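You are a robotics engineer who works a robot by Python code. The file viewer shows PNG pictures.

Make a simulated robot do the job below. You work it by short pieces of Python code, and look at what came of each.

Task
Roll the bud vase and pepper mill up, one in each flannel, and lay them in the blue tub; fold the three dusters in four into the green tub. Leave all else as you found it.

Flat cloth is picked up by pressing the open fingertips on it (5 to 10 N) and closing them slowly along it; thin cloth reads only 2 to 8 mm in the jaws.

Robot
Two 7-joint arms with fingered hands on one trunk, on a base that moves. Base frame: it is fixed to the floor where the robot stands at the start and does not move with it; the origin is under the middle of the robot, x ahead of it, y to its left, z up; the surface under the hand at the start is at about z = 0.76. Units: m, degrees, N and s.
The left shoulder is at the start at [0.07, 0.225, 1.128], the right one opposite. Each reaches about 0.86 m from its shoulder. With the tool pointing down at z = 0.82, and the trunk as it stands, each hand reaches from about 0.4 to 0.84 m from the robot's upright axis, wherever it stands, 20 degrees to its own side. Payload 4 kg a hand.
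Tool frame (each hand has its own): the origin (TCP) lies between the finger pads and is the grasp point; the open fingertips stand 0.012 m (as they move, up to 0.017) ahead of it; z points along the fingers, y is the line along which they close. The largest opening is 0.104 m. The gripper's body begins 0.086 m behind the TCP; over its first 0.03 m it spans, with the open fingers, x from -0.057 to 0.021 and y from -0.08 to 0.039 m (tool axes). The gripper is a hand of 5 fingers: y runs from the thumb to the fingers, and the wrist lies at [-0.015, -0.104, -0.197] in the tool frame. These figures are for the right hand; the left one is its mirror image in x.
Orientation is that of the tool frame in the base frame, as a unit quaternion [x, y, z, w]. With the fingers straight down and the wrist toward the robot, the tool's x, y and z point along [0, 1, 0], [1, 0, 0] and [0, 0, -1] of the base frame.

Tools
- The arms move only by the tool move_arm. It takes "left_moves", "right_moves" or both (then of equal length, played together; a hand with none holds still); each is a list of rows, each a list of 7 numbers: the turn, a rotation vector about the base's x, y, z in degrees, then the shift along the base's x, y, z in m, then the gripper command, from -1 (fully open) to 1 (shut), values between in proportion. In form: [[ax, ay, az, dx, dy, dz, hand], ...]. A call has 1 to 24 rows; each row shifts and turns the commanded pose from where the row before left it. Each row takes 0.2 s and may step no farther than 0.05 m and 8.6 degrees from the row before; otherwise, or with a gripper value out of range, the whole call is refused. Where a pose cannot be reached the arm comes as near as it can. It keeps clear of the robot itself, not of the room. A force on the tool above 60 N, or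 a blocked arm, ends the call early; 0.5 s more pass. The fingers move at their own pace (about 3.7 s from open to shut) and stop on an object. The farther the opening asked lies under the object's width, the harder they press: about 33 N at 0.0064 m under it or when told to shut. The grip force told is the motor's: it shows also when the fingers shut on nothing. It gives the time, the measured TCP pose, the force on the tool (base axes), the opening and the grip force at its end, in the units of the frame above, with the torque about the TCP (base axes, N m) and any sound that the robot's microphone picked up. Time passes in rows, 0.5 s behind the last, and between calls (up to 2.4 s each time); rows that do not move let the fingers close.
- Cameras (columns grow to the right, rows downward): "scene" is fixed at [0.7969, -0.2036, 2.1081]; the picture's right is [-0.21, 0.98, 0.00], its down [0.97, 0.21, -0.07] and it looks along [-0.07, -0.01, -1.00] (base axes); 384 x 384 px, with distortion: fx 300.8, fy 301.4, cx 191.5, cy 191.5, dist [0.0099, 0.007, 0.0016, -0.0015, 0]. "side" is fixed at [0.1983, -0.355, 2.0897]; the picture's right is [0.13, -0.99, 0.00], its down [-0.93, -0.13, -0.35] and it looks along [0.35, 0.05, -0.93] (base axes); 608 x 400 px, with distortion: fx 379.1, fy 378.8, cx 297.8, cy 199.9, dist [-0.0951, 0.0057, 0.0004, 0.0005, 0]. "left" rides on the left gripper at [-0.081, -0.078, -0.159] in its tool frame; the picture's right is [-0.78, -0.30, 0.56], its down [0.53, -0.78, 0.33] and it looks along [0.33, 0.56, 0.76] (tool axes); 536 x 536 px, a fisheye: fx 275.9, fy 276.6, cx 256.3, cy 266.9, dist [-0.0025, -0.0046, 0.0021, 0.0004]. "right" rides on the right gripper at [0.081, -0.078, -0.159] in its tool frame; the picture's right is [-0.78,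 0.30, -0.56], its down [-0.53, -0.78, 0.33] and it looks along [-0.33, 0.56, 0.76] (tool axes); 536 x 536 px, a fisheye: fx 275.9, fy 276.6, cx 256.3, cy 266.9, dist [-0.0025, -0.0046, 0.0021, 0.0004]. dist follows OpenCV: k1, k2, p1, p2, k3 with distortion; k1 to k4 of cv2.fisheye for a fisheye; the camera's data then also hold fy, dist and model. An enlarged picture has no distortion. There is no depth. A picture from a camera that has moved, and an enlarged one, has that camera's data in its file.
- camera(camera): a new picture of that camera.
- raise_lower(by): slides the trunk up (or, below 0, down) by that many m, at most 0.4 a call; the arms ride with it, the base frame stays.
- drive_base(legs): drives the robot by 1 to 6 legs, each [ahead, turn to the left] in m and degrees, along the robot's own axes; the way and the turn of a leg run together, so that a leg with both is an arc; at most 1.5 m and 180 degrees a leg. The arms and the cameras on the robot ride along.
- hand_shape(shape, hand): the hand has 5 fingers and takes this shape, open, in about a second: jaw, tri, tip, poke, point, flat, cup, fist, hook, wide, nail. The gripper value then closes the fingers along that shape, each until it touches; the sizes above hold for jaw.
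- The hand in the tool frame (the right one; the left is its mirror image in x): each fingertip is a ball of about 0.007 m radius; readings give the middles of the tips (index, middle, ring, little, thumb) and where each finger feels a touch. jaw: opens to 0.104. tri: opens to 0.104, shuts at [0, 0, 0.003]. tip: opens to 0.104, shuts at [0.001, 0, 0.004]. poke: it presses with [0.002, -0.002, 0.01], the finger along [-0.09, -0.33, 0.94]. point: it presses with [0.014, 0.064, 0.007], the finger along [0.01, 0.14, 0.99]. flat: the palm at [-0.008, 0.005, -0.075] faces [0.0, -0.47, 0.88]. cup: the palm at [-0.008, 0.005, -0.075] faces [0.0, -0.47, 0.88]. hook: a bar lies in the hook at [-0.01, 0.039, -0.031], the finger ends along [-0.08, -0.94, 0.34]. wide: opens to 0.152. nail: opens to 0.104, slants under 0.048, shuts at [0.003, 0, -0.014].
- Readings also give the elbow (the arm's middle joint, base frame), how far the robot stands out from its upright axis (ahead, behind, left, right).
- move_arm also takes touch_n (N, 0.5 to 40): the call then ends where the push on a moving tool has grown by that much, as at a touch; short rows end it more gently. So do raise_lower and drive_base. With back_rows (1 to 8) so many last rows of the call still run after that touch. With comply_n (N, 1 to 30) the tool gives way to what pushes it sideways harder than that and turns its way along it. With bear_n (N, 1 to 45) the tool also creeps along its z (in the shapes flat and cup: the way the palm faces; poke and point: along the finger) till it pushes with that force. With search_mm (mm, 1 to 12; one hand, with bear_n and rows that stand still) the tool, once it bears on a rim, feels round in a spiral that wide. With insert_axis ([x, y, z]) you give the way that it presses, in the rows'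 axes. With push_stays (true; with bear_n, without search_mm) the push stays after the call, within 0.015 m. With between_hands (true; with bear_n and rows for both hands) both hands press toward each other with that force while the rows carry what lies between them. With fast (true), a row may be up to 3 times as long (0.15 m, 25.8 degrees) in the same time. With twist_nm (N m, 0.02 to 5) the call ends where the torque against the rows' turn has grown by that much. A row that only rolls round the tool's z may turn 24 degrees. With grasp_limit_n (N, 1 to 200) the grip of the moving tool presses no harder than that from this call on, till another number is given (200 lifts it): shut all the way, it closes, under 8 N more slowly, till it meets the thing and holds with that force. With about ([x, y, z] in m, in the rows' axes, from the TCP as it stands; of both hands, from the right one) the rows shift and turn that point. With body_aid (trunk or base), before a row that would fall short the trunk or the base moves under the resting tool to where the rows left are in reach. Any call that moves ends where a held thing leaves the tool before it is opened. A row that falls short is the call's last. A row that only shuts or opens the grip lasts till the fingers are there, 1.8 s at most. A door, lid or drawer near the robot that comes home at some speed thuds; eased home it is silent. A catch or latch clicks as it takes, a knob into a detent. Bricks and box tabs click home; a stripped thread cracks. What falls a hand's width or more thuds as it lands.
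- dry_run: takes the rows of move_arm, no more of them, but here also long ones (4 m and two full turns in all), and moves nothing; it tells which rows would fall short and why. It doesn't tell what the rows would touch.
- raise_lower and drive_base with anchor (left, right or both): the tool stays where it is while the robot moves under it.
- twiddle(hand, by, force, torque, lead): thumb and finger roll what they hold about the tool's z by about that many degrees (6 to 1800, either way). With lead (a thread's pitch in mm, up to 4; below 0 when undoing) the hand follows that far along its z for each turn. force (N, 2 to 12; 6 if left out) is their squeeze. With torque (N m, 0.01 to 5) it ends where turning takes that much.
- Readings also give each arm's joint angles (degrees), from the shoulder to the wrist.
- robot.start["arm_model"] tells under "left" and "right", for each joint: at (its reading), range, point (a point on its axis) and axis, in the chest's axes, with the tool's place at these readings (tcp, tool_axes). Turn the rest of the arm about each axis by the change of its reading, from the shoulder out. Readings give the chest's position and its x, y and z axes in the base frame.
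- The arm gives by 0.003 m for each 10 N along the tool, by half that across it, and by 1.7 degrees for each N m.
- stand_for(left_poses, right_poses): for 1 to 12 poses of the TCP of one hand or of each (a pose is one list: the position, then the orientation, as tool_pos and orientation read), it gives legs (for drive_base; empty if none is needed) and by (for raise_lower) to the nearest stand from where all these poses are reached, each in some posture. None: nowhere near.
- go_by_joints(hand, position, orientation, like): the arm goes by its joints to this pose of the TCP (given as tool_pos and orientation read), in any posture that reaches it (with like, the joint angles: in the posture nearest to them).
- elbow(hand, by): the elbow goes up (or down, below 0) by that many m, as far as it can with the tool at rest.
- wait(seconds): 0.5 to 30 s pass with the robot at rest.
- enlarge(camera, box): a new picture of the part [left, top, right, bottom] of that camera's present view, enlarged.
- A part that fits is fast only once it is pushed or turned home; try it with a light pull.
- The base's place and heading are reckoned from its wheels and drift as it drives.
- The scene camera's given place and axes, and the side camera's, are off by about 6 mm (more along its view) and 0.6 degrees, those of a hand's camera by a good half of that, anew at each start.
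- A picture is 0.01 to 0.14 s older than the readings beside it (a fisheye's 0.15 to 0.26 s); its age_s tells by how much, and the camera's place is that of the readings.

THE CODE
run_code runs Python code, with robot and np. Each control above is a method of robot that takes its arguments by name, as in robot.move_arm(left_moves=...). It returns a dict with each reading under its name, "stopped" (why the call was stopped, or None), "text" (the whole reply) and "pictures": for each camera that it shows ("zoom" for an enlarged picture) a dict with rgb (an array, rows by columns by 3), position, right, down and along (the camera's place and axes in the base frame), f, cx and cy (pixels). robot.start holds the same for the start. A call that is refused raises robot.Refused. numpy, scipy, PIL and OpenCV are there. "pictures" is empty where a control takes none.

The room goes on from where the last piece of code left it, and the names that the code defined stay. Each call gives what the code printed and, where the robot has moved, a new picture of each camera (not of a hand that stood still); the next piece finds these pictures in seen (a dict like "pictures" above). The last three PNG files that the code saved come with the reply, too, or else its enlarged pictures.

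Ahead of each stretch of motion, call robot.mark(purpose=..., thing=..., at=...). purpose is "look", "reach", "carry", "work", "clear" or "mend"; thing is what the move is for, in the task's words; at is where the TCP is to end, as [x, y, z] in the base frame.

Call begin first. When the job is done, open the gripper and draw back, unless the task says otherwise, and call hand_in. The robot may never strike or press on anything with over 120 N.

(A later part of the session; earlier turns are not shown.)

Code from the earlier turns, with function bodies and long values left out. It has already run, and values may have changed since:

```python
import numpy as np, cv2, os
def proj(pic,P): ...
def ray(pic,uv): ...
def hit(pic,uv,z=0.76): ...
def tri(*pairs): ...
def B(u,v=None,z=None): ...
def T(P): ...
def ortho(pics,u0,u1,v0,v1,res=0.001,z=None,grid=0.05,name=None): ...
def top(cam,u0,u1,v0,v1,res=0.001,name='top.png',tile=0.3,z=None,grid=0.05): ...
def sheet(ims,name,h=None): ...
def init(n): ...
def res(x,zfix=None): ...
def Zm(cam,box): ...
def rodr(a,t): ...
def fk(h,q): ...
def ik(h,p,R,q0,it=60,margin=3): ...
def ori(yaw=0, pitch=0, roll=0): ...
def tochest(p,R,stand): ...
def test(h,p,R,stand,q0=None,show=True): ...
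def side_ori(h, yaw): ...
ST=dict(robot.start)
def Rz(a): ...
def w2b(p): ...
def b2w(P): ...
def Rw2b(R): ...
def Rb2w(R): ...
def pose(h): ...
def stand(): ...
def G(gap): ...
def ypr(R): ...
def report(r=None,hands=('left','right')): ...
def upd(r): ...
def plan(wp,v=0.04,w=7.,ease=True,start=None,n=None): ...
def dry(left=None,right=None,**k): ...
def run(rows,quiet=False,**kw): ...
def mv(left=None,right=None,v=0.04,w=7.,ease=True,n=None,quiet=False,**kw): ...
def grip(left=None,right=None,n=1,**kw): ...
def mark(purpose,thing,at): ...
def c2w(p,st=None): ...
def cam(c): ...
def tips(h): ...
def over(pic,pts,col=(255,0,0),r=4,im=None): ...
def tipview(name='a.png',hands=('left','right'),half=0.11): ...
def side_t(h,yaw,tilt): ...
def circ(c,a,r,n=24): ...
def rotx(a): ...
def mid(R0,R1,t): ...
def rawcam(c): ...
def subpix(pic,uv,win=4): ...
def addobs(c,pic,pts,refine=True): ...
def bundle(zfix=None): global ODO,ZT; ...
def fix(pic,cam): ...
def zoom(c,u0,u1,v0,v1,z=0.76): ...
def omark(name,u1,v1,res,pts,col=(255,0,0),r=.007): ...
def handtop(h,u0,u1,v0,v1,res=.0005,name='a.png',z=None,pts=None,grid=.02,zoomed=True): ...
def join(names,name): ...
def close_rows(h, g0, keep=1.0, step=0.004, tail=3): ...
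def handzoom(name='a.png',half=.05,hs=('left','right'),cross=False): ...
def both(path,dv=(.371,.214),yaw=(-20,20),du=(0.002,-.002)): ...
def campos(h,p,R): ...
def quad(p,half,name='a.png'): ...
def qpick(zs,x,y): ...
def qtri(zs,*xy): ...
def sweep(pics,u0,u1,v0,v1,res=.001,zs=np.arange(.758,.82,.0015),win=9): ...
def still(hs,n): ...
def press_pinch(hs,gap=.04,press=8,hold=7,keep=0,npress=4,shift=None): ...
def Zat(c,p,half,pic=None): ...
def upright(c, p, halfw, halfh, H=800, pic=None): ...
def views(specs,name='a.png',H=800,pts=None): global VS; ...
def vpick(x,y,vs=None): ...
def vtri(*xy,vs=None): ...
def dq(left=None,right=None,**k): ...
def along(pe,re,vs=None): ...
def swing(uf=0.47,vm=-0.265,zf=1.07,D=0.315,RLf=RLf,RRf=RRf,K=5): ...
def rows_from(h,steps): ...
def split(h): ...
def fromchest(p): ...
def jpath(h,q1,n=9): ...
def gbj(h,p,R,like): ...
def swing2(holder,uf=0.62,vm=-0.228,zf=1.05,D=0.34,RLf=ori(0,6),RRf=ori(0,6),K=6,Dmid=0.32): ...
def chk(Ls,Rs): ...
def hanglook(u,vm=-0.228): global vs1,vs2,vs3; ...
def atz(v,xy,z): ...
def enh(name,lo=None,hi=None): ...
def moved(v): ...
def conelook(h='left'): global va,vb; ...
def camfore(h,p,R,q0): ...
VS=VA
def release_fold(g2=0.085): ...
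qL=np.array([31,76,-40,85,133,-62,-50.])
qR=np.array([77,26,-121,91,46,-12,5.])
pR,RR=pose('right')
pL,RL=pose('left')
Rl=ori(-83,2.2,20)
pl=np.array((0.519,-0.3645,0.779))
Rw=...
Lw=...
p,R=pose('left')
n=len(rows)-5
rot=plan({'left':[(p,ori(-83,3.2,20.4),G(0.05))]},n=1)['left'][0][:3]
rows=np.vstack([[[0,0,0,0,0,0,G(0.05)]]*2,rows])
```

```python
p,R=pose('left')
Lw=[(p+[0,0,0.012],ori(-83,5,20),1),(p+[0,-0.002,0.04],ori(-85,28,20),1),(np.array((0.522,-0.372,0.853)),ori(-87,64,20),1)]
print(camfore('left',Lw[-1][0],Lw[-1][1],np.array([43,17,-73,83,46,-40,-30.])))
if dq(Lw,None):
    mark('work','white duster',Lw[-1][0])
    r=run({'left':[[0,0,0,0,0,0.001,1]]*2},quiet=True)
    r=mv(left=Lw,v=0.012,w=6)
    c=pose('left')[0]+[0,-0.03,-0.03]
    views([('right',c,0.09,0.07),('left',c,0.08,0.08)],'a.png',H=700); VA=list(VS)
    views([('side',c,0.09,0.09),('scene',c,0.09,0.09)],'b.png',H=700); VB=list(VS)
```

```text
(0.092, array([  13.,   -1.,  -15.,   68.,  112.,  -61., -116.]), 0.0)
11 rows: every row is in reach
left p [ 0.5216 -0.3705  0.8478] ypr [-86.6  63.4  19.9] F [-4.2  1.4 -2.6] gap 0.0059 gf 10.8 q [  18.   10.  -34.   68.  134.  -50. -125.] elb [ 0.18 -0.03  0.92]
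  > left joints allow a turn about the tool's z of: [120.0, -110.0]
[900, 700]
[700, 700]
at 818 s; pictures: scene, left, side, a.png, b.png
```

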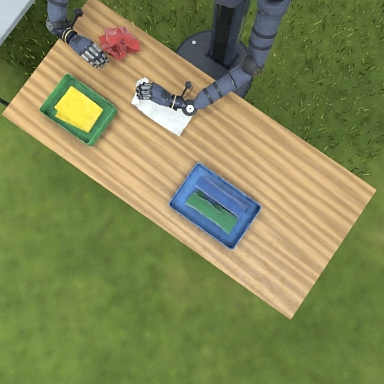

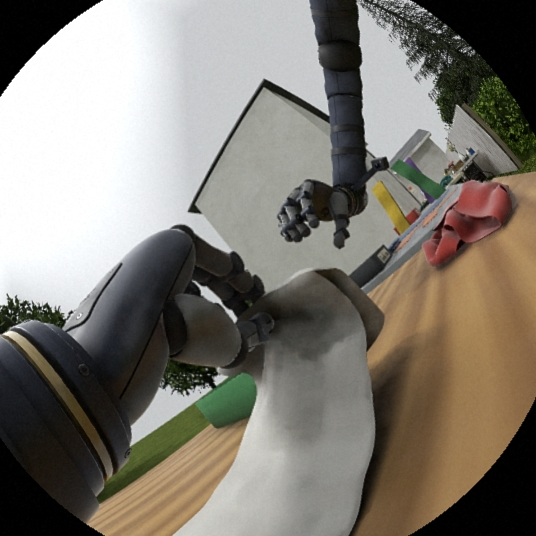

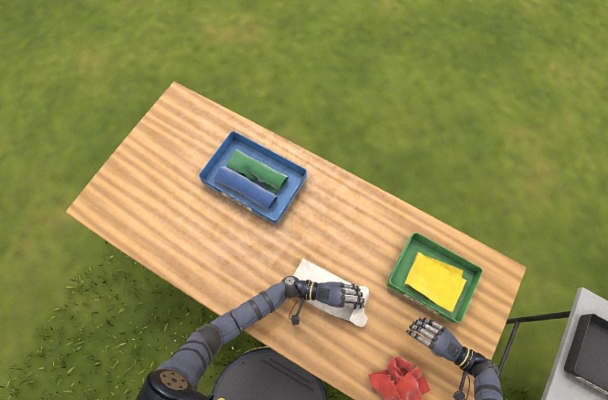

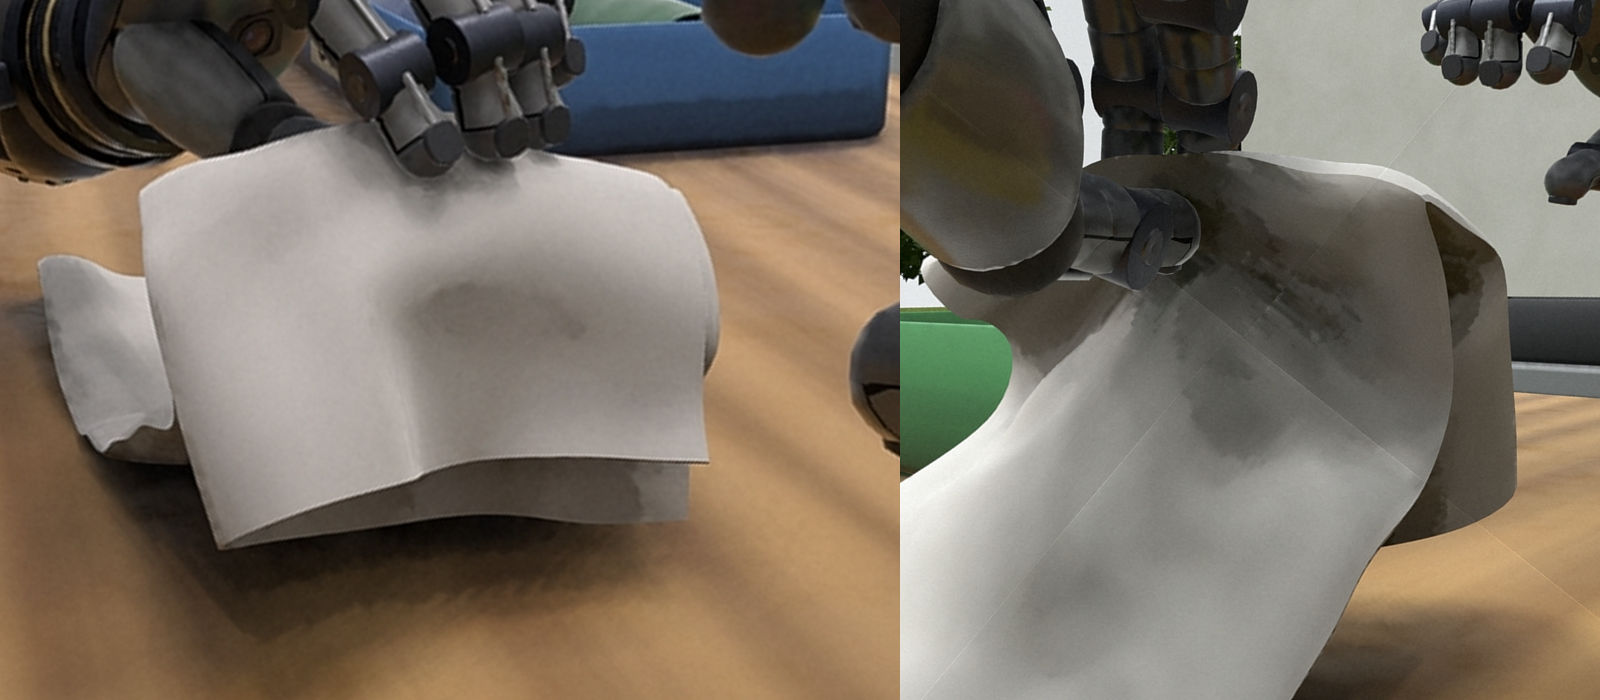

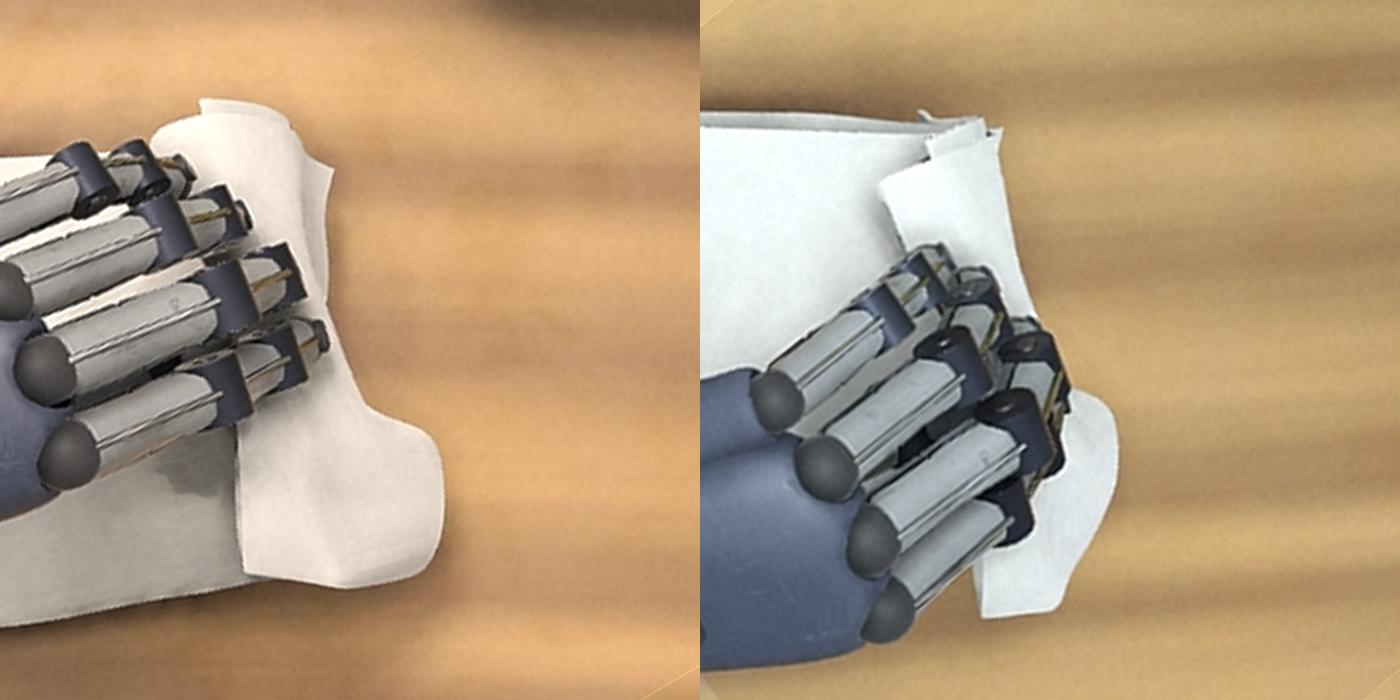

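```python
V=[VA[0],VB[0]]
for nm,a,b in [('top far',(710,463),(900+333,170)),('near',(222,549),(900+437,560)),('mid',(420,478),(900+368,405))]:
    print(nm,end=' '); vtri(a,b,vs=V)
print('low far',end=' '); vtri((688,521),(900+1000-700,128),vs=[VA[0],VB[1]])
print('low far',end=' '); vtri((688,521),(900+920-700,112),vs=[VA[0],VB[1]])
from scipy.spatial.transform import Rotation as Rot
def below(beta,gam):
    F0=np.array([[-1,0,0],[0,-1,0],[0,0,1.]]).T
    return F0@Rot.from_euler('y',-gam,degrees=True).as_matrix()@Rot.from_euler('x',beta,degrees=True).as_matrix()
for beta,gam in [(45,0),(45,25),(30,25),(30,45),(40,45),(50,35)]:
    R=below(beta,gam)
    for q0 in (np.array([72,52,-122,58,20,82,43.]),np.array([8,47,-34,104,124,-12,2.])):
        p=np.array((0.52,-0.36,1.04))
        print(beta,gam,'z',R[:,2].round(2),'y',R[:,1].round(2),camfore('right',p,R,q0),'wrist',(p+R@[-0.015,-0.104,-0.197]).round(2))
```

```text
top far [ 0.577  -0.4006  0.7868] [0.0025 0.0025]
near [ 0.4706 -0.4265  0.7921] [0.0001 0.0001]
mid [ 0.512  -0.4084  0.7941] [0.0012 0.0012]
low far [ 0.5731 -0.4036  0.7756] [0.0006 0.0006]
low far [ 0.5792 -0.3852  0.7672] [0.0027 0.0027]
45 0 z [0.   0.71 0.71] y [ 0.   -0.71  0.71] (0.049, array([ 34.,   5., -44.,  42.,  21., 109.,  60.]), 0.0) wrist [ 0.54 -0.43  0.83]
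45 0 z [0.   0.71 0.71] y [ 0.   -0.71  0.71] (0.015, array([  30.,  -17.,   22.,   42.,  144., -112.,  -94.]), 0.0) wrist [ 0.54 -0.43  0.83]
45 25 z [0.3  0.71 0.64] y [ 0.3  -0.71  0.64] (0.08, array([ 25.,  20., -58.,  73.,  45.,  83.,  47.]), 0.0) wrist [ 0.44 -0.43  0.84]
45 25 z [0.3  0.71 0.64] y [ 0.3  -0.71  0.64] (0.062, array([  8., -20.,  11.,  73., 149., -77., -86.]), 0.0) wrist [ 0.44 -0.43  0.84]
30 25 z [0.37 0.5  0.78] y [ 0.21 -0.87  0.45] (0.076, array([ 21.,   8., -48.,  67.,  43.,  90.,  49.]), 0.0) wrist [ 0.44 -0.37  0.83]
30 25 z [0.37 0.5  0.78] y [ 0.21 -0.87  0.45] (0.056, array([  9., -20.,   8.,  67., 161., -81., -95.]), 0.046) wrist [ 0.44 -0.37  0.83]
30 45 z [0.61 0.5  0.61] y [ 0.35 -0.87  0.35] (0.099, array([ 16.,  17., -56.,  88.,  64.,  76.,  30.]), 0.0) wrist [ 0.37 -0.37  0.87]
30 45 z [0.61 0.5  0.61] y [ 0.35 -0.87  0.35] (0.091, array([ -6., -20.,   1.,  88., 161., -53., -98.]), 0.068) wrist [ 0.37 -0.37  0.87]
40 45 z [0.54 0.64 0.54] y [ 0.45 -0.77  0.45] (0.099, array([ 20.,  26., -62.,  92.,  67.,  73.,  32.]), 0.0) wrist [ 0.38 -0.41  0.88]
40 45 z [0.54 0.64 0.54] y [ 0.45 -0.77  0.45] (0.094, array([ -6., -20.,   1.,  92., 156., -50., -88.]), 0.004) wrist [ 0.38 -0.41  0.88]
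50 35 z [0.37 0.77 0.53] y [ 0.44 -0.64  0.63] (0.093, array([ 26.,  29., -66.,  85.,  56.,  74.,  41.]), 0.0) wrist [ 0.41 -0.44  0.86]
50 35 z [0.37 0.77 0.53] y [ 0.44 -0.64  0.63] (0.082, array([  1., -18.,   8.,  85., 145., -63., -79.]), 0.0) wrist [ 0.41 -0.44  0.86]
at 818 s; pictures: none, as the robot has not moved
```

```python
pL,RL=pose('left'); pR,RR=pose('right')
Rg=below(30,70); print(Rg.round(2))
pre=np.array((0.452,-0.465,0.928))
Rw=[(np.array(p_),mid(RR,Rg,t),G(0.042)) for p_,t in [((0.505,-0.545,0.93),0.3),((0.475,-0.515,0.945),0.65),(pre,1.0)]]
Lw=[(np.array(p_),ori(-87,66,20),1) for p_ in [(0.522,-0.376,0.88),(0.522,-0.382,0.925),(0.522,-0.386,0.966)]]
q=np.array([72,52,-122,58,20,82,43.])
for p_,R_,_ in Rw+[(np.array((0.522,-0.42,0.93)),Rg,0)]:
    d,q,e=camfore('right',p_,R_,q); print(d,q,e,'wrist',(p_+R_@[-0.015,-0.104,-0.197]).round(3),'cam',campos('right',p_,R_).round(2))
print(camfore('left',Lw[-1][0],Lw[-1][1],np.array([18,10,-34,68,134,-50,-125.])),'cam',campos('left',Lw[-1][0],Lw[-1][1]).round(2))
print(dq(Lw,Rw))
```

```text
[[-0.34  0.47  0.81]
 [ 0.   -0.87  0.5 ]
 [ 0.94  0.17  0.3 ]]
0.081 [ 39.  60. -79.  71.  27.  75.  56.] 0.0 wrist [ 0.442 -0.754  0.884] cam [ 0.37 -0.69  0.93]
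0.095 [ 10.  56. -60.  92.  55.  69.  45.] 0.0 wrist [ 0.327 -0.643  0.838] cam [ 0.3  -0.59  0.93]
0.102 [-10.  31. -45. 104.  74.  66.  31.] 0.0 wrist [ 0.248 -0.473  0.838] cam [ 0.26 -0.48  0.94]
0.105 [ -1.  20. -42.  94.  73.  58.  29.] 0.0 wrist [ 0.318 -0.428  0.84 ] cam [ 0.33 -0.43  0.95]
(0.098, array([ 14.,   4., -23.,  89., 109., -49., -97.]), 0.0) cam [ 0.38 -0.25  0.94]
19 rows: every row is in reach
True
at 818 s; pictures: scene, side
```

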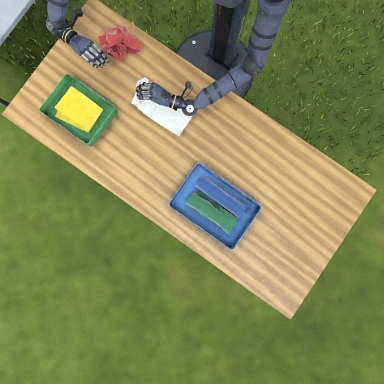

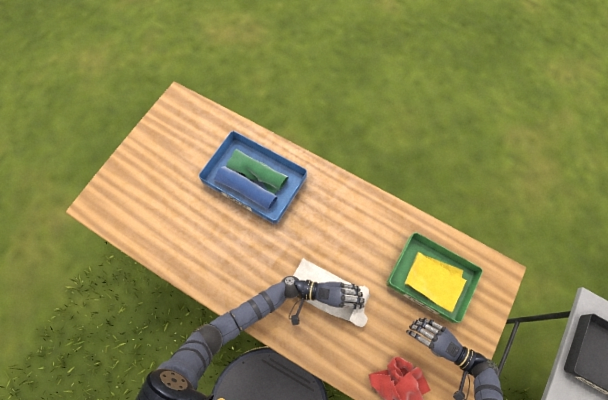

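```python
pre=np.array((0.452,-0.465,0.934))
Rw=[(np.array(p_),mid(RR,Rg,t),G(0.042)) for p_,t in [((0.505,-0.545,0.95),0.3),((0.475,-0.515,0.98),0.65),(pre,1.0)]]
Lw=[(np.array(p_),ori(-87,o,20),1) for p_,o in [((0.522,-0.372,0.855),64),((0.522,-0.378,0.895),66),((0.522,-0.386,0.968),68)]]
if dq(Lw,Rw):
    mark('reach','white duster',(0.522,-0.42,0.93))
    r=mv(left=Lw,right=Rw,v=0.03,w=7.5)
    c=pose('left')[0]+[-0.02,-0.02,-0.05]
    views([('right',c,0.07,0.07),('left',c,0.07,0.07)],'a.png',H=750); VA=list(VS)
    views([('side',c,0.09,0.09),('scene',c,0.09,0.09)],'b.png',H=700); VB=list(VS)
```

```text
19 rows: every row is in reach
left p [ 0.5212 -0.3853  0.9679] ypr [-87.2  67.8  20.1] F [-4.3  2.4 -4.1] gap 0.0059 gf 11.3 q [  20.   14.  -37.   88.  132.  -38. -109.] elb [ 0.19 -0.01  0.93]
right p [ 0.452  -0.4641  0.9342] ypr [-61.8   9.9 107.3] F [-1.6  3.3  0.5] gap 0.0418 gf 0.1 q [ 29.  42. -97. 105. 100. 101.  28.] elb [ 0.21 -0.74  1.  ]
  > left joints allow a turn about the tool's z of: [310.0, -90.0]
  > right joints allow a turn about the tool's z of: [120.0, -210.0]
[750, 750]
[700, 700]
at 822 s; pictures: scene, right, left, side, a.png, b.png
```

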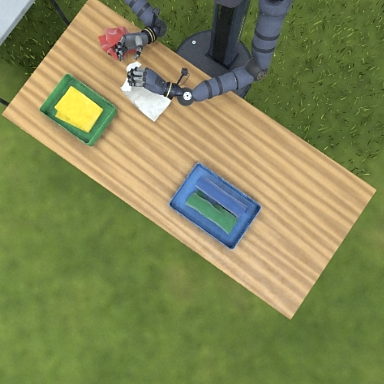

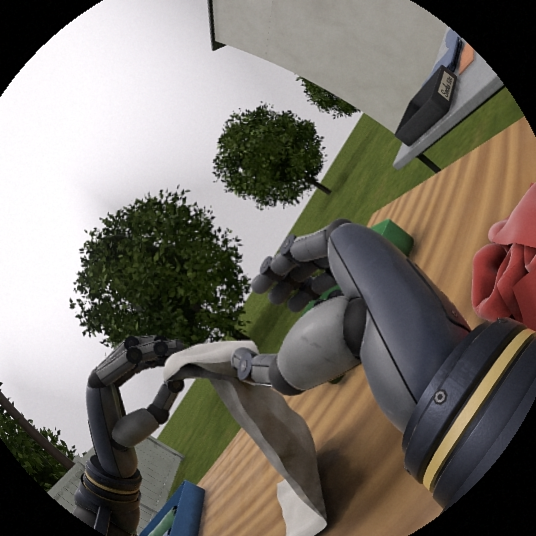

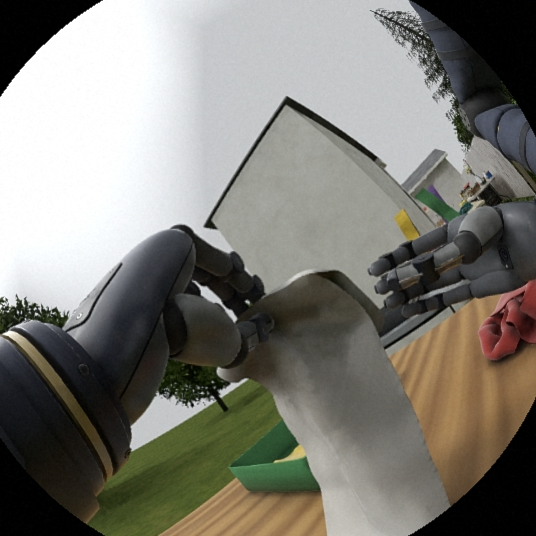

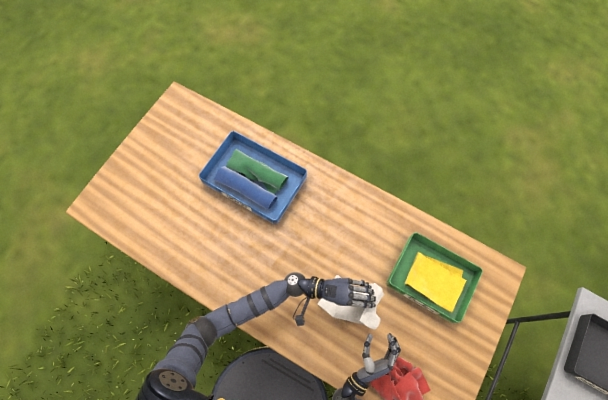

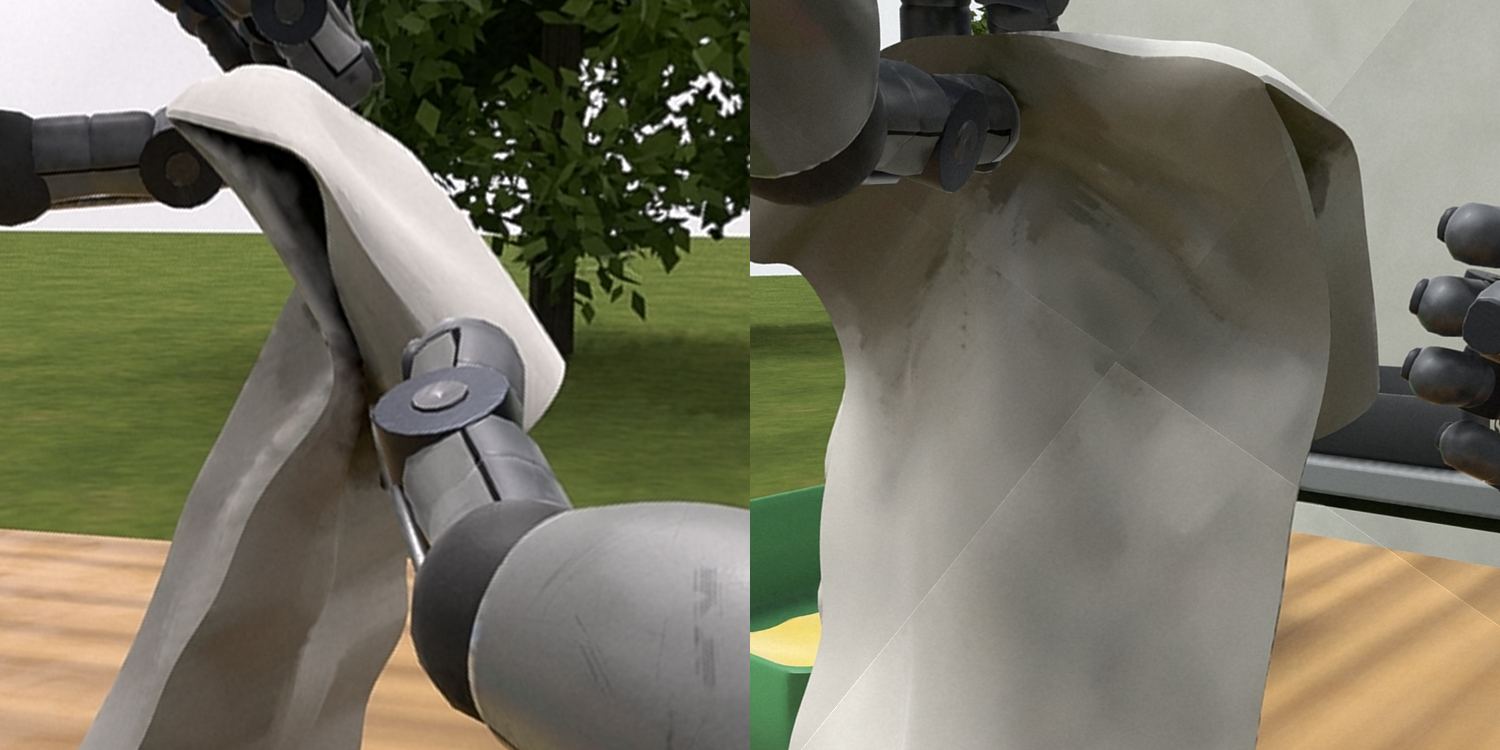

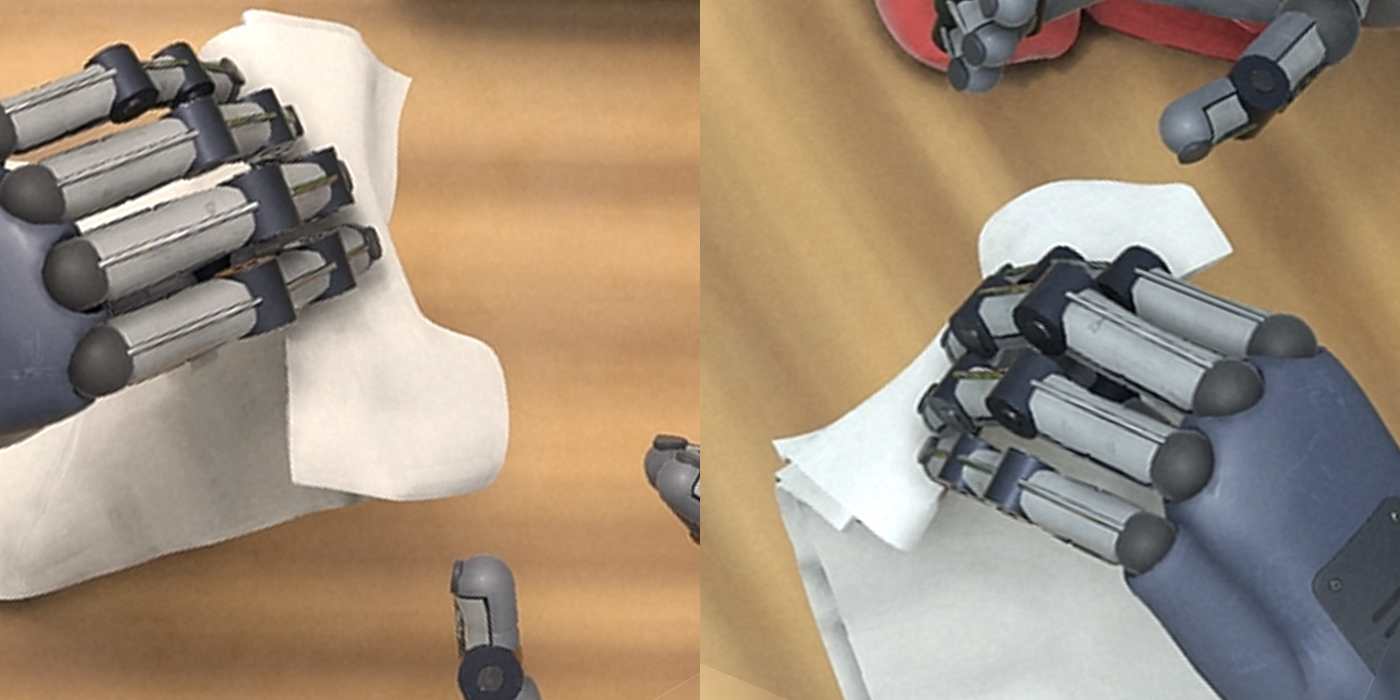

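```python
def atu(view,xy,u):
    a=atz(view,xy,0.5); b=atz(view,xy,1.5)
    return a+(b-a)*(u-a[0])/(b[0]-a[0])
for nm,xy,u in [('leg edge',(335,370),0.468),('leg edge low',(240,520),0.468),('leg edge lower',(150,680),0.468),('flap inner',(377,385),0.468),('flap outer',(565,375),0.485),('flap bottom',(527,430),0.475),('leg right sil',(408,600),0.57),('leg mid',(315,600),0.53)]:
    print(nm,atu(VA[0],xy,u).round(4))
print(vtri((170,110),(750+293,483),vs=[VA[0],VB[0]]))
print(vtri((565,375),(750+508,420),vs=[VA[0],VB[0]]))
print(vtri((1378-750,395),(750+495,480),vs=[VA[1],VB[0]]))
print(vtri((1315-750,438),(750+410,499),vs=[VA[1],VB[0]]))
print(tips('right'))
```

```text
leg edge [ 0.468  -0.4076  0.923 ]
leg edge low [ 0.468  -0.3914  0.897 ]
leg edge lower [ 0.468  -0.374   0.8674]
flap inner [ 0.468  -0.4148  0.9208]
flap outer [ 0.485  -0.4428  0.9212]
flap bottom [ 0.475  -0.4384  0.9133]
leg right sil [ 0.57   -0.3949  0.8532]
leg mid [ 0.53   -0.3838  0.8642]
[ 0.4601 -0.3844  0.9645] [0.001 0.001]
[ 0.4601 -0.3844  0.9645]
[ 0.4828 -0.4445  0.9218] [0.0014 0.0014]
[ 0.4828 -0.4445  0.9218]
[ 0.4684 -0.444   0.9126] [0.0003 0.0003]
[ 0.4684 -0.444   0.9126]
[ 0.4666 -0.4213  0.9072] [0.0028 0.0028]
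[ 0.4666 -0.4213  0.9072]
[[ 0.4659 -0.486   0.9457]
 [ 0.4719 -0.4863  0.929 ]
 [ 0.4736 -0.49    0.9137]
 [ 0.4703 -0.4966  0.8964]
 [ 0.4411 -0.4379  0.9304]]
at 822 s; pictures: none, as the robot has not moved
```

```python
gp=0.05
def tcp_from_thumb(t,R,gp): return np.array(t)+(gp/2+0.0075)*R[:,1]-0.003*R[:,2]
TW=[((0.443,-0.412,0.900),below(28,80)),((0.475,-0.396,0.889),below(25,83)),((0.508,-0.385,0.893),below(25,81)),((0.512,-0.386,0.912),below(25,75)),((0.512,-0.389,0.931),below(25,70))]
Rw=[(tcp_from_thumb(t,R_,gp),R_,G(gp)) for t,R_ in TW]
for p_,R_,_ in Rw: print(p_.round(3),'wrist',(p_+R_@[-0.015,-0.104,-0.197]).round(3))
if dq(None,Rw):
    mark('reach','white duster',Rw[-1][0])
    r=mv(right=Rw,v=0.016,w=5)
    c=pose('right')[0]
    views([('right',c,0.06,0.06),('left',c,0.07,0.07)],'a.png',H=750); VA=list(VS)
    views([('side',c,0.09,0.09),('scene',c,0.09,0.09)],'b.png',H=700); VB=list(VS)
```

```text
[ 0.455 -0.442  0.902] wrist [ 0.239 -0.443  0.849]
[ 0.486 -0.427  0.89 ] wrist [ 0.267 -0.416  0.848]
[ 0.519 -0.416  0.895] wrist [ 0.301 -0.405  0.845]
[ 0.523 -0.417  0.915] wrist [ 0.312 -0.406  0.843]
[ 0.522 -0.42   0.935] wrist [ 0.318 -0.409  0.845]
7 rows: every row is in reach
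right p [ 0.5219 -0.4203  0.9346] ypr [-66.1   8.1 108. ] F [-0.9  2.6 -0.9] gap 0.0486 gf 0.1 q [ 33.  31. -92.  94. 108.  98.  26.] elb [ 0.25 -0.68  0.98]
  > right joints allow a turn about the tool's z of: [240.0, -210.0]
[750, 750]
[700, 700]
at 825 s; pictures: scene, right, side, a.png, b.png
```

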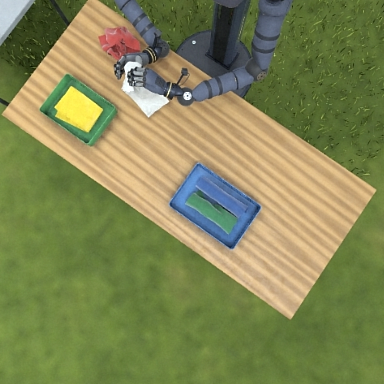

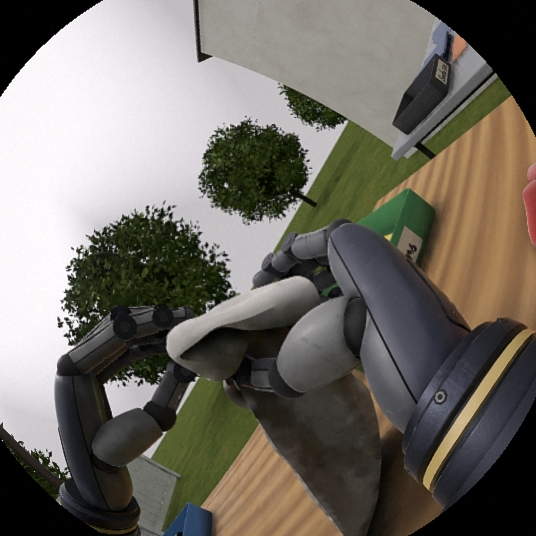

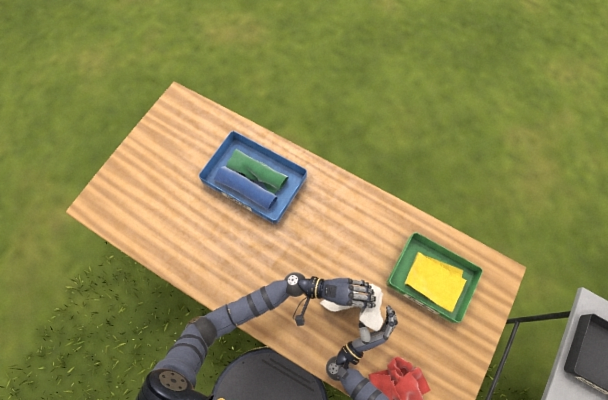

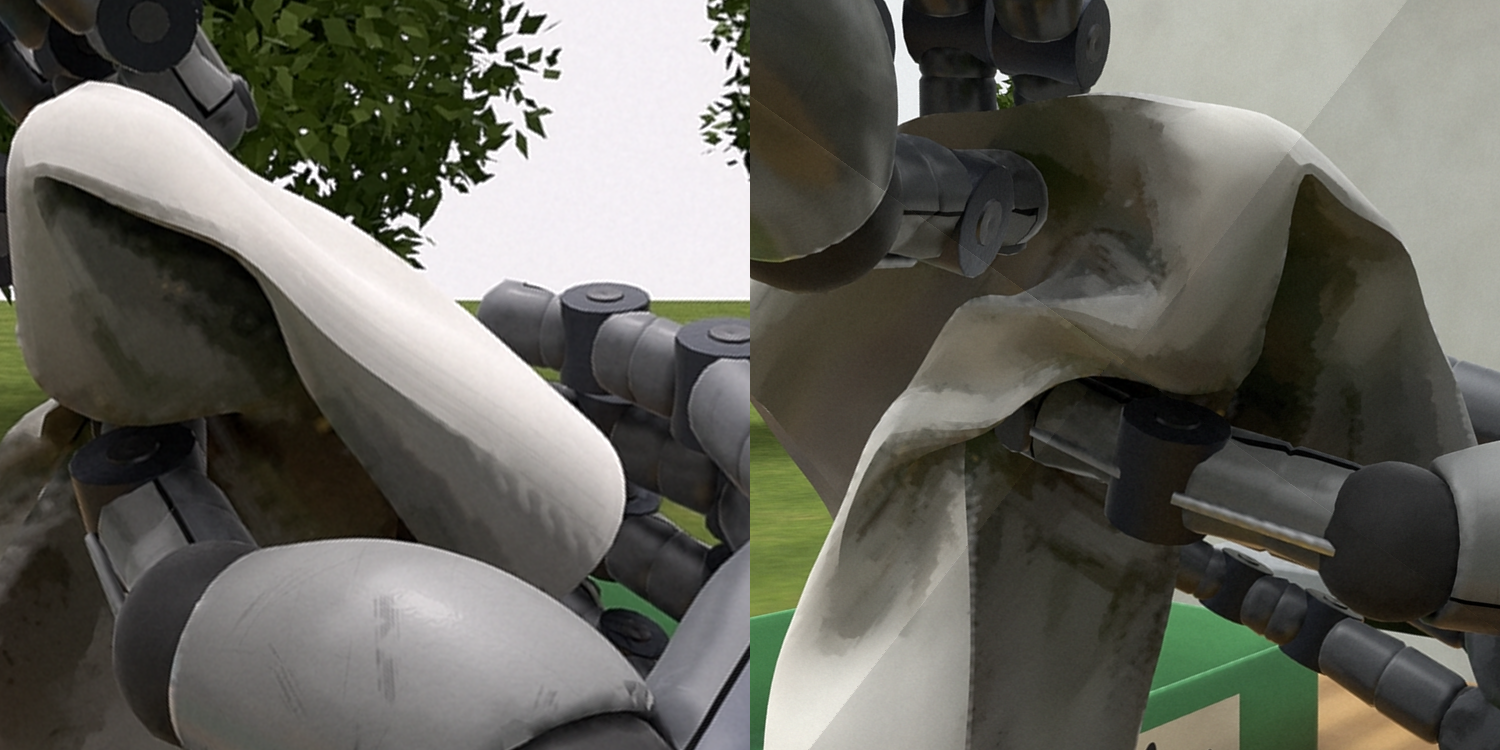

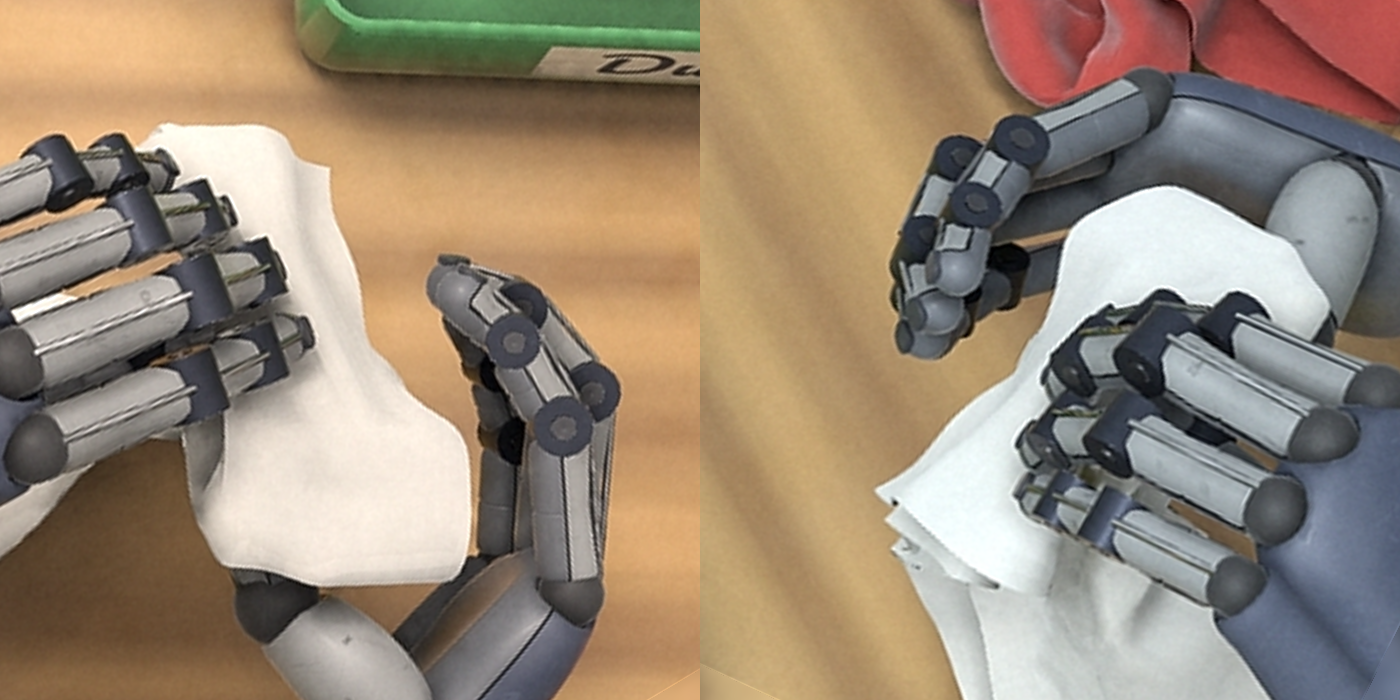

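```python
import inspect
print(pose('left'), pose('right'))
print(tips('left')); print(tips('right'))
views([('left',(0.52,-0.41,0.93),0.08,0.08),('right',(0.52,-0.41,0.93),0.08,0.08)],'a.png',600)
views([('scene',(0.52,-0.38,0.9),0.16,0.16),('side',(0.52,-0.38,0.9),0.16,0.16)],'b.png',600)
```

```text
(array([ 0.5216, -0.3855,  0.968 ]), array([[ 0.9229,  0.0182,  0.3847],
       [ 0.3626, -0.3779, -0.8519],
       [ 0.1299,  0.9257, -0.3554]])) (array([ 0.5219, -0.4203,  0.9346]), array([[-0.3364,  0.4017,  0.8518],
       [-0.0024, -0.9048,  0.4257],
       [ 0.9417,  0.1411,  0.3053]]))
[[ 0.5166 -0.3961  0.9777]
 [ 0.5333 -0.3892  0.979 ]
 [ 0.5466 -0.377   0.9762]
 [ 0.5563 -0.3632  0.9847]
 [ 0.5209 -0.386   0.9652]]
[[ 0.5355 -0.4478  0.946 ]
 [ 0.5416 -0.4469  0.9294]
 [ 0.5443 -0.4497  0.9141]
 [ 0.5394 -0.4562  0.897 ]
 [ 0.5112 -0.3891  0.9308]]
[600, 600]
[600, 600]
at 825 s; pictures: a.png, b.png
```

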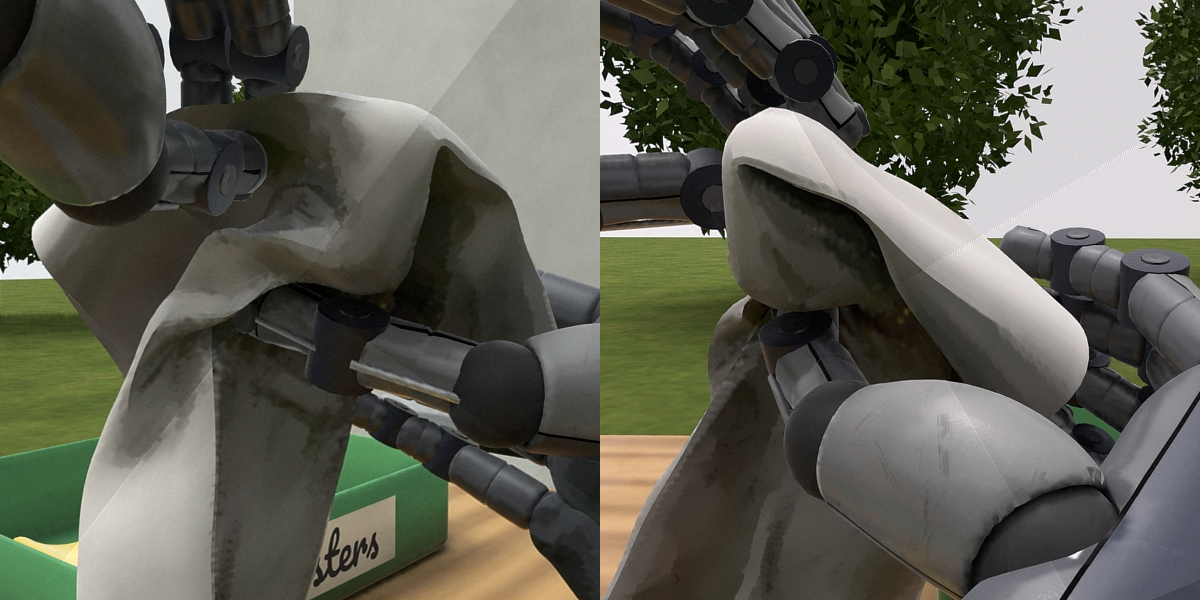

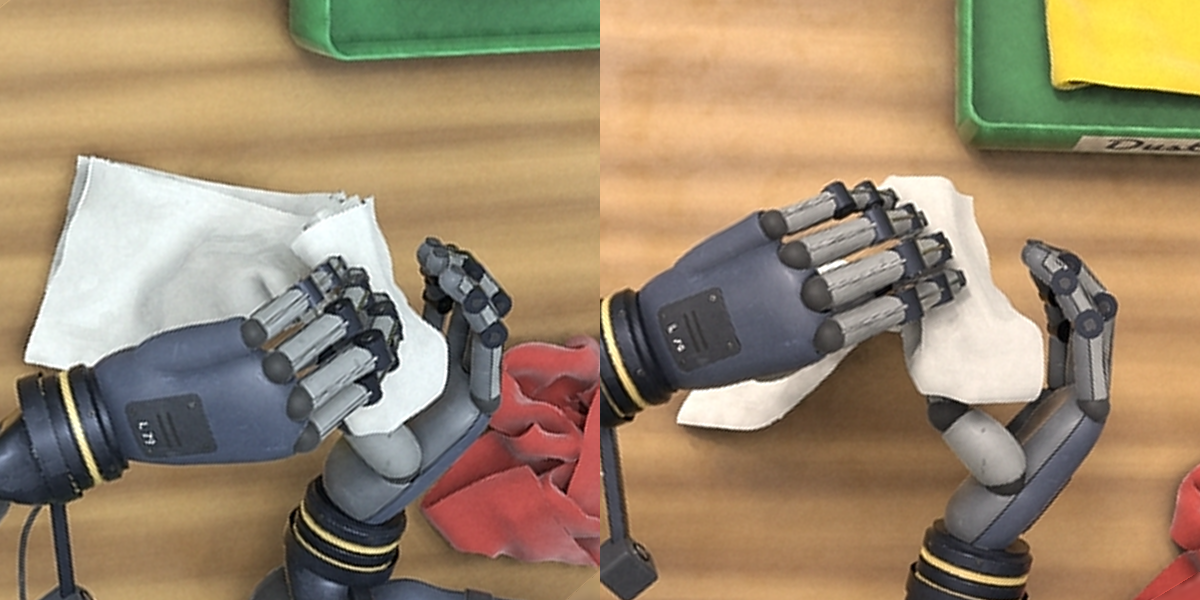

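```python
VB=list(VS)
views([('left',(0.52,-0.41,0.93),0.08,0.08),('right',(0.52,-0.41,0.93),0.08,0.08)],'a.png',600)
VA=list(VS)
print('apex',vtri((443,147),(738,165),vs=VA))
print('kink',vtri((408,270),(748,292),vs=VA))
print('corner?',vtri((443,365),(1040,398),vs=VB))
print('far corner',vtri((372,197),(948,178),vs=VB))
```

```text
[600, 600]
[ 0.4601 -0.3823  0.9617] [0.0005 0.0005]
apex [ 0.4601 -0.3823  0.9617]
[ 0.4674 -0.3819  0.9381] [0.0006 0.0006]
kink [ 0.4674 -0.3819  0.9381]
[ 0.4721 -0.4606  0.8984] [0.0062 0.0062]
corner? [ 0.4721 -0.4606  0.8984]
[ 0.5794 -0.4028  0.9391] [0.002 0.002]
far corner [ 0.5794 -0.4028  0.9391]
at 825 s; pictures: a.png
```

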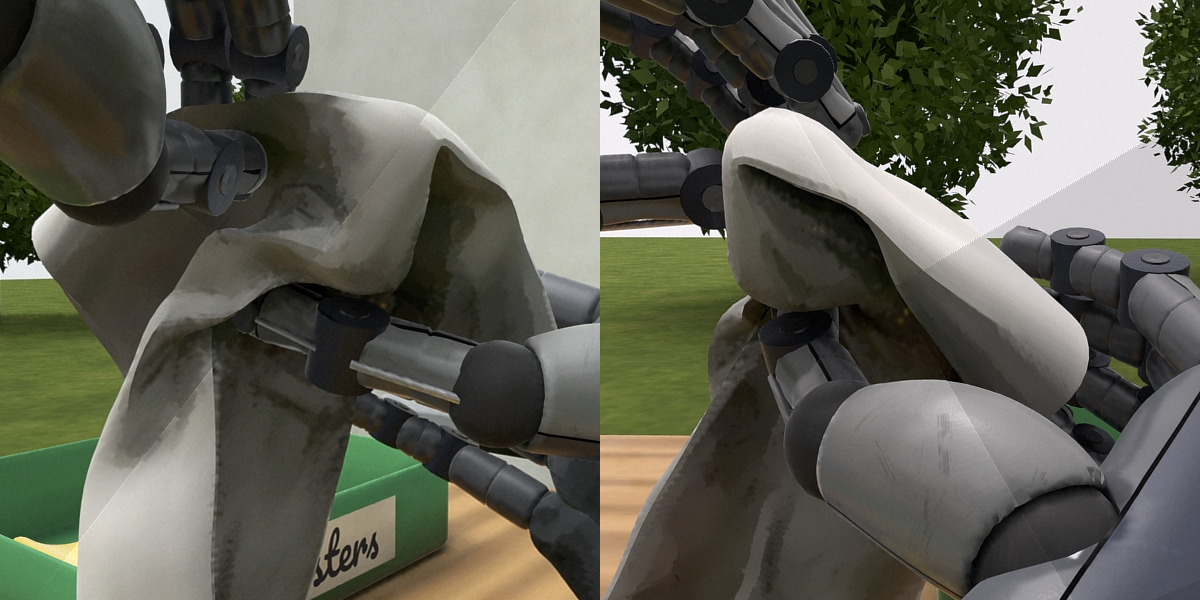

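```python
vtri((500,392),(830,435),vs=VA)
vtri((348,312),(797,325),vs=VA)
print('flap near edge')
along([(475,172),(508,192),(530,255),(550,320)],[(738,165),(800,188),(862,215),(890,275),(950,350),(990,395),(1050,415)],vs=VA)
print('main near edge')
along([(352,420),(345,480),(335,550)],[(860,310),(925,400),(920,600)],vs=VA)
```

```text
[ 0.4559 -0.3989  0.9132] [0.0003 0.0003]
[ 0.4869 -0.388   0.9287] [0.0005 0.0005]
flap near edge
(475, 172) [ 0.4579 -0.3908  0.9581] [0.0001 0.0001]
(508, 192) [ 0.4553 -0.4001  0.9545] [0. 0.]
(530, 255) [ 0.4549 -0.4098  0.9418] [0.0001 0.0001]
(550, 320) [ 0.4554 -0.4217  0.9271] [0. 0.]
main near edge
(352, 420) [ 0.5071 -0.4165  0.8974] [0.0009 0.0009]
(345, 480) [ 0.5093 -0.4163  0.8816] [0.0003 0.0003]
(335, 550) [ 0.512  -0.416   0.8612] [0.0011 0.0011]
at 825 s; pictures: none, as the robot has not moved
```

```python
p,R=pose('right'); t=tips('right')[4]
d1=np.array([0.470,-0.396,0.919])-t; d2=np.array([0.466,-0.414,0.928])-t
wp=[(p+d1,R,None),(p+d2,R,None)]
print(campos('left',*pose('left')),campos('right',p+d2,R),camfore('right',p+d2,R,np.array(ST['right_joint_angles']) if 'right_joint_angles' in ST else [33,31,-92,94,108,98,26]))
if dq(right=wp):
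    mark('mend','white duster',p+d2)
    mv(right=wp,v=0.014)
    print(tips('right')[4])
    views([('left',(0.51,-0.41,0.93),0.08,0.08),('right',(0.51,-0.41,0.93),0.08,0.08)],'a.png',600)
```

```text
[ 0.3842 -0.2499  0.9418] [ 0.2827 -0.4425  0.9485] (0.102, array([ -1.,  29., -53., 101.,  82.,  74.,  25.]), 0.0)
2 rows: every row is in reach
right p [ 0.477  -0.4451  0.9319] ypr [-66.1   8.1 107.9] F [-1.7  1.8 -0.6] gap 0.0486 gf 0.1 q [ 24.  36. -87. 101. 100.  97.  25.] elb [ 0.2  -0.71  0.97]
  > right joints allow a turn about the tool's z of: [130.0, -210.0]
[ 0.4663 -0.4139  0.9281]
[600, 600]
at 826 s; pictures: scene, right, side, a.png
```

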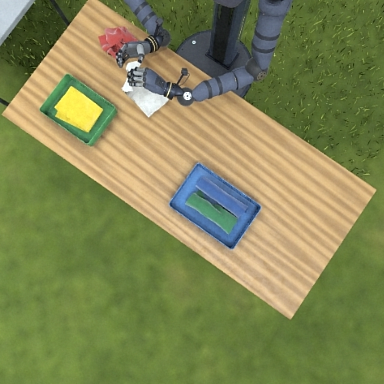

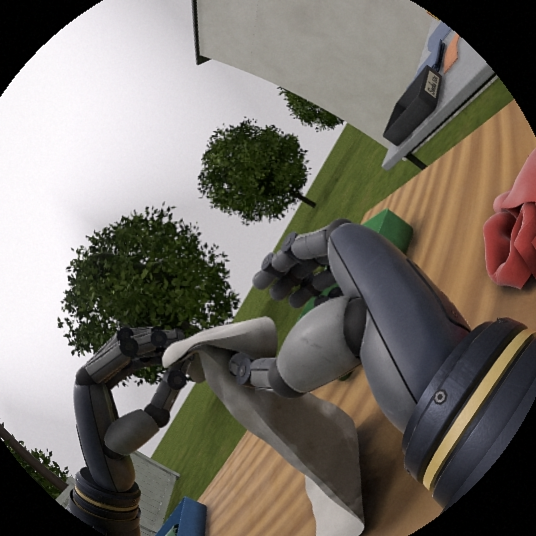

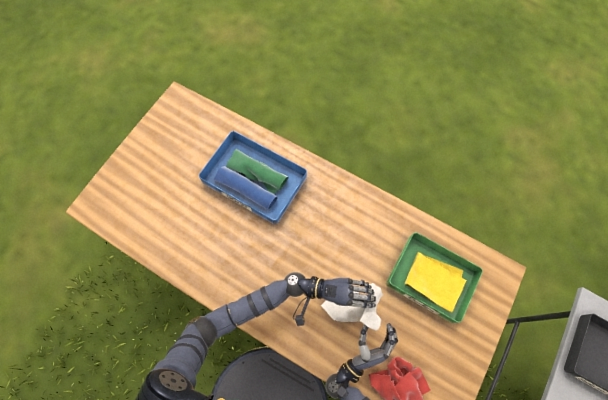

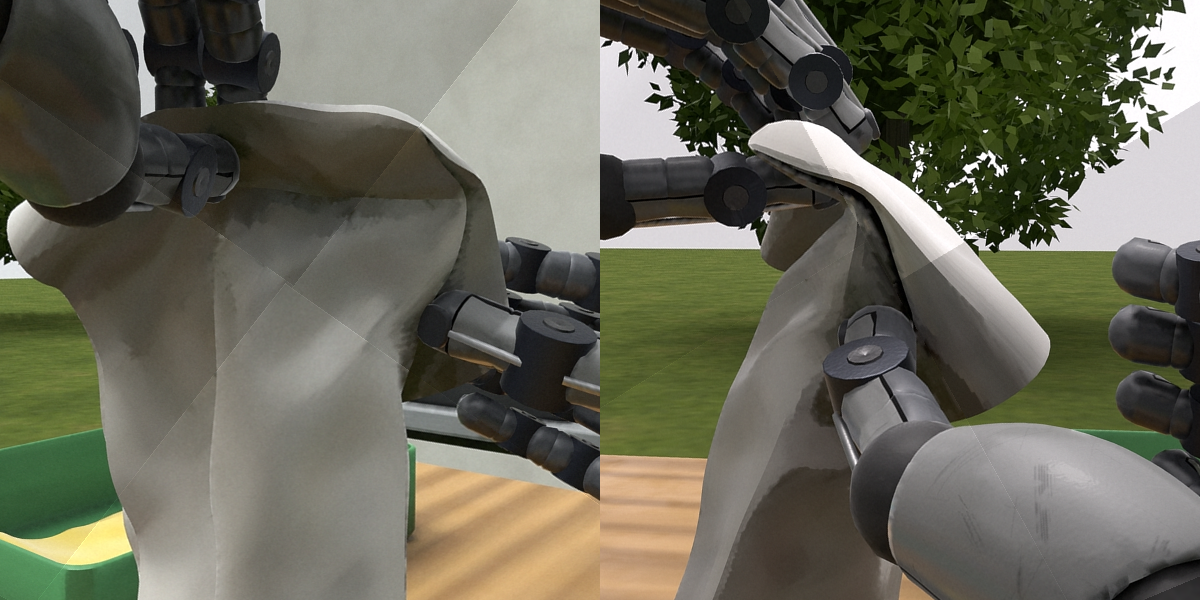

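```python
views([('left',(0.48,-0.41,0.925),0.045,0.055),('right',(0.48,-0.41,0.925),0.045,0.055)],'a.png',800)
VA=list(VS)
enh('a.png')
views([('scene',(0.52,-0.40,0.92),0.1,0.1),('side',(0.52,-0.40,0.92),0.1,0.1)],'b.png',600)
VB=list(VS)
```

```text
[654, 654]
[600, 600]
at 826 s; pictures: a.png, b.png
```

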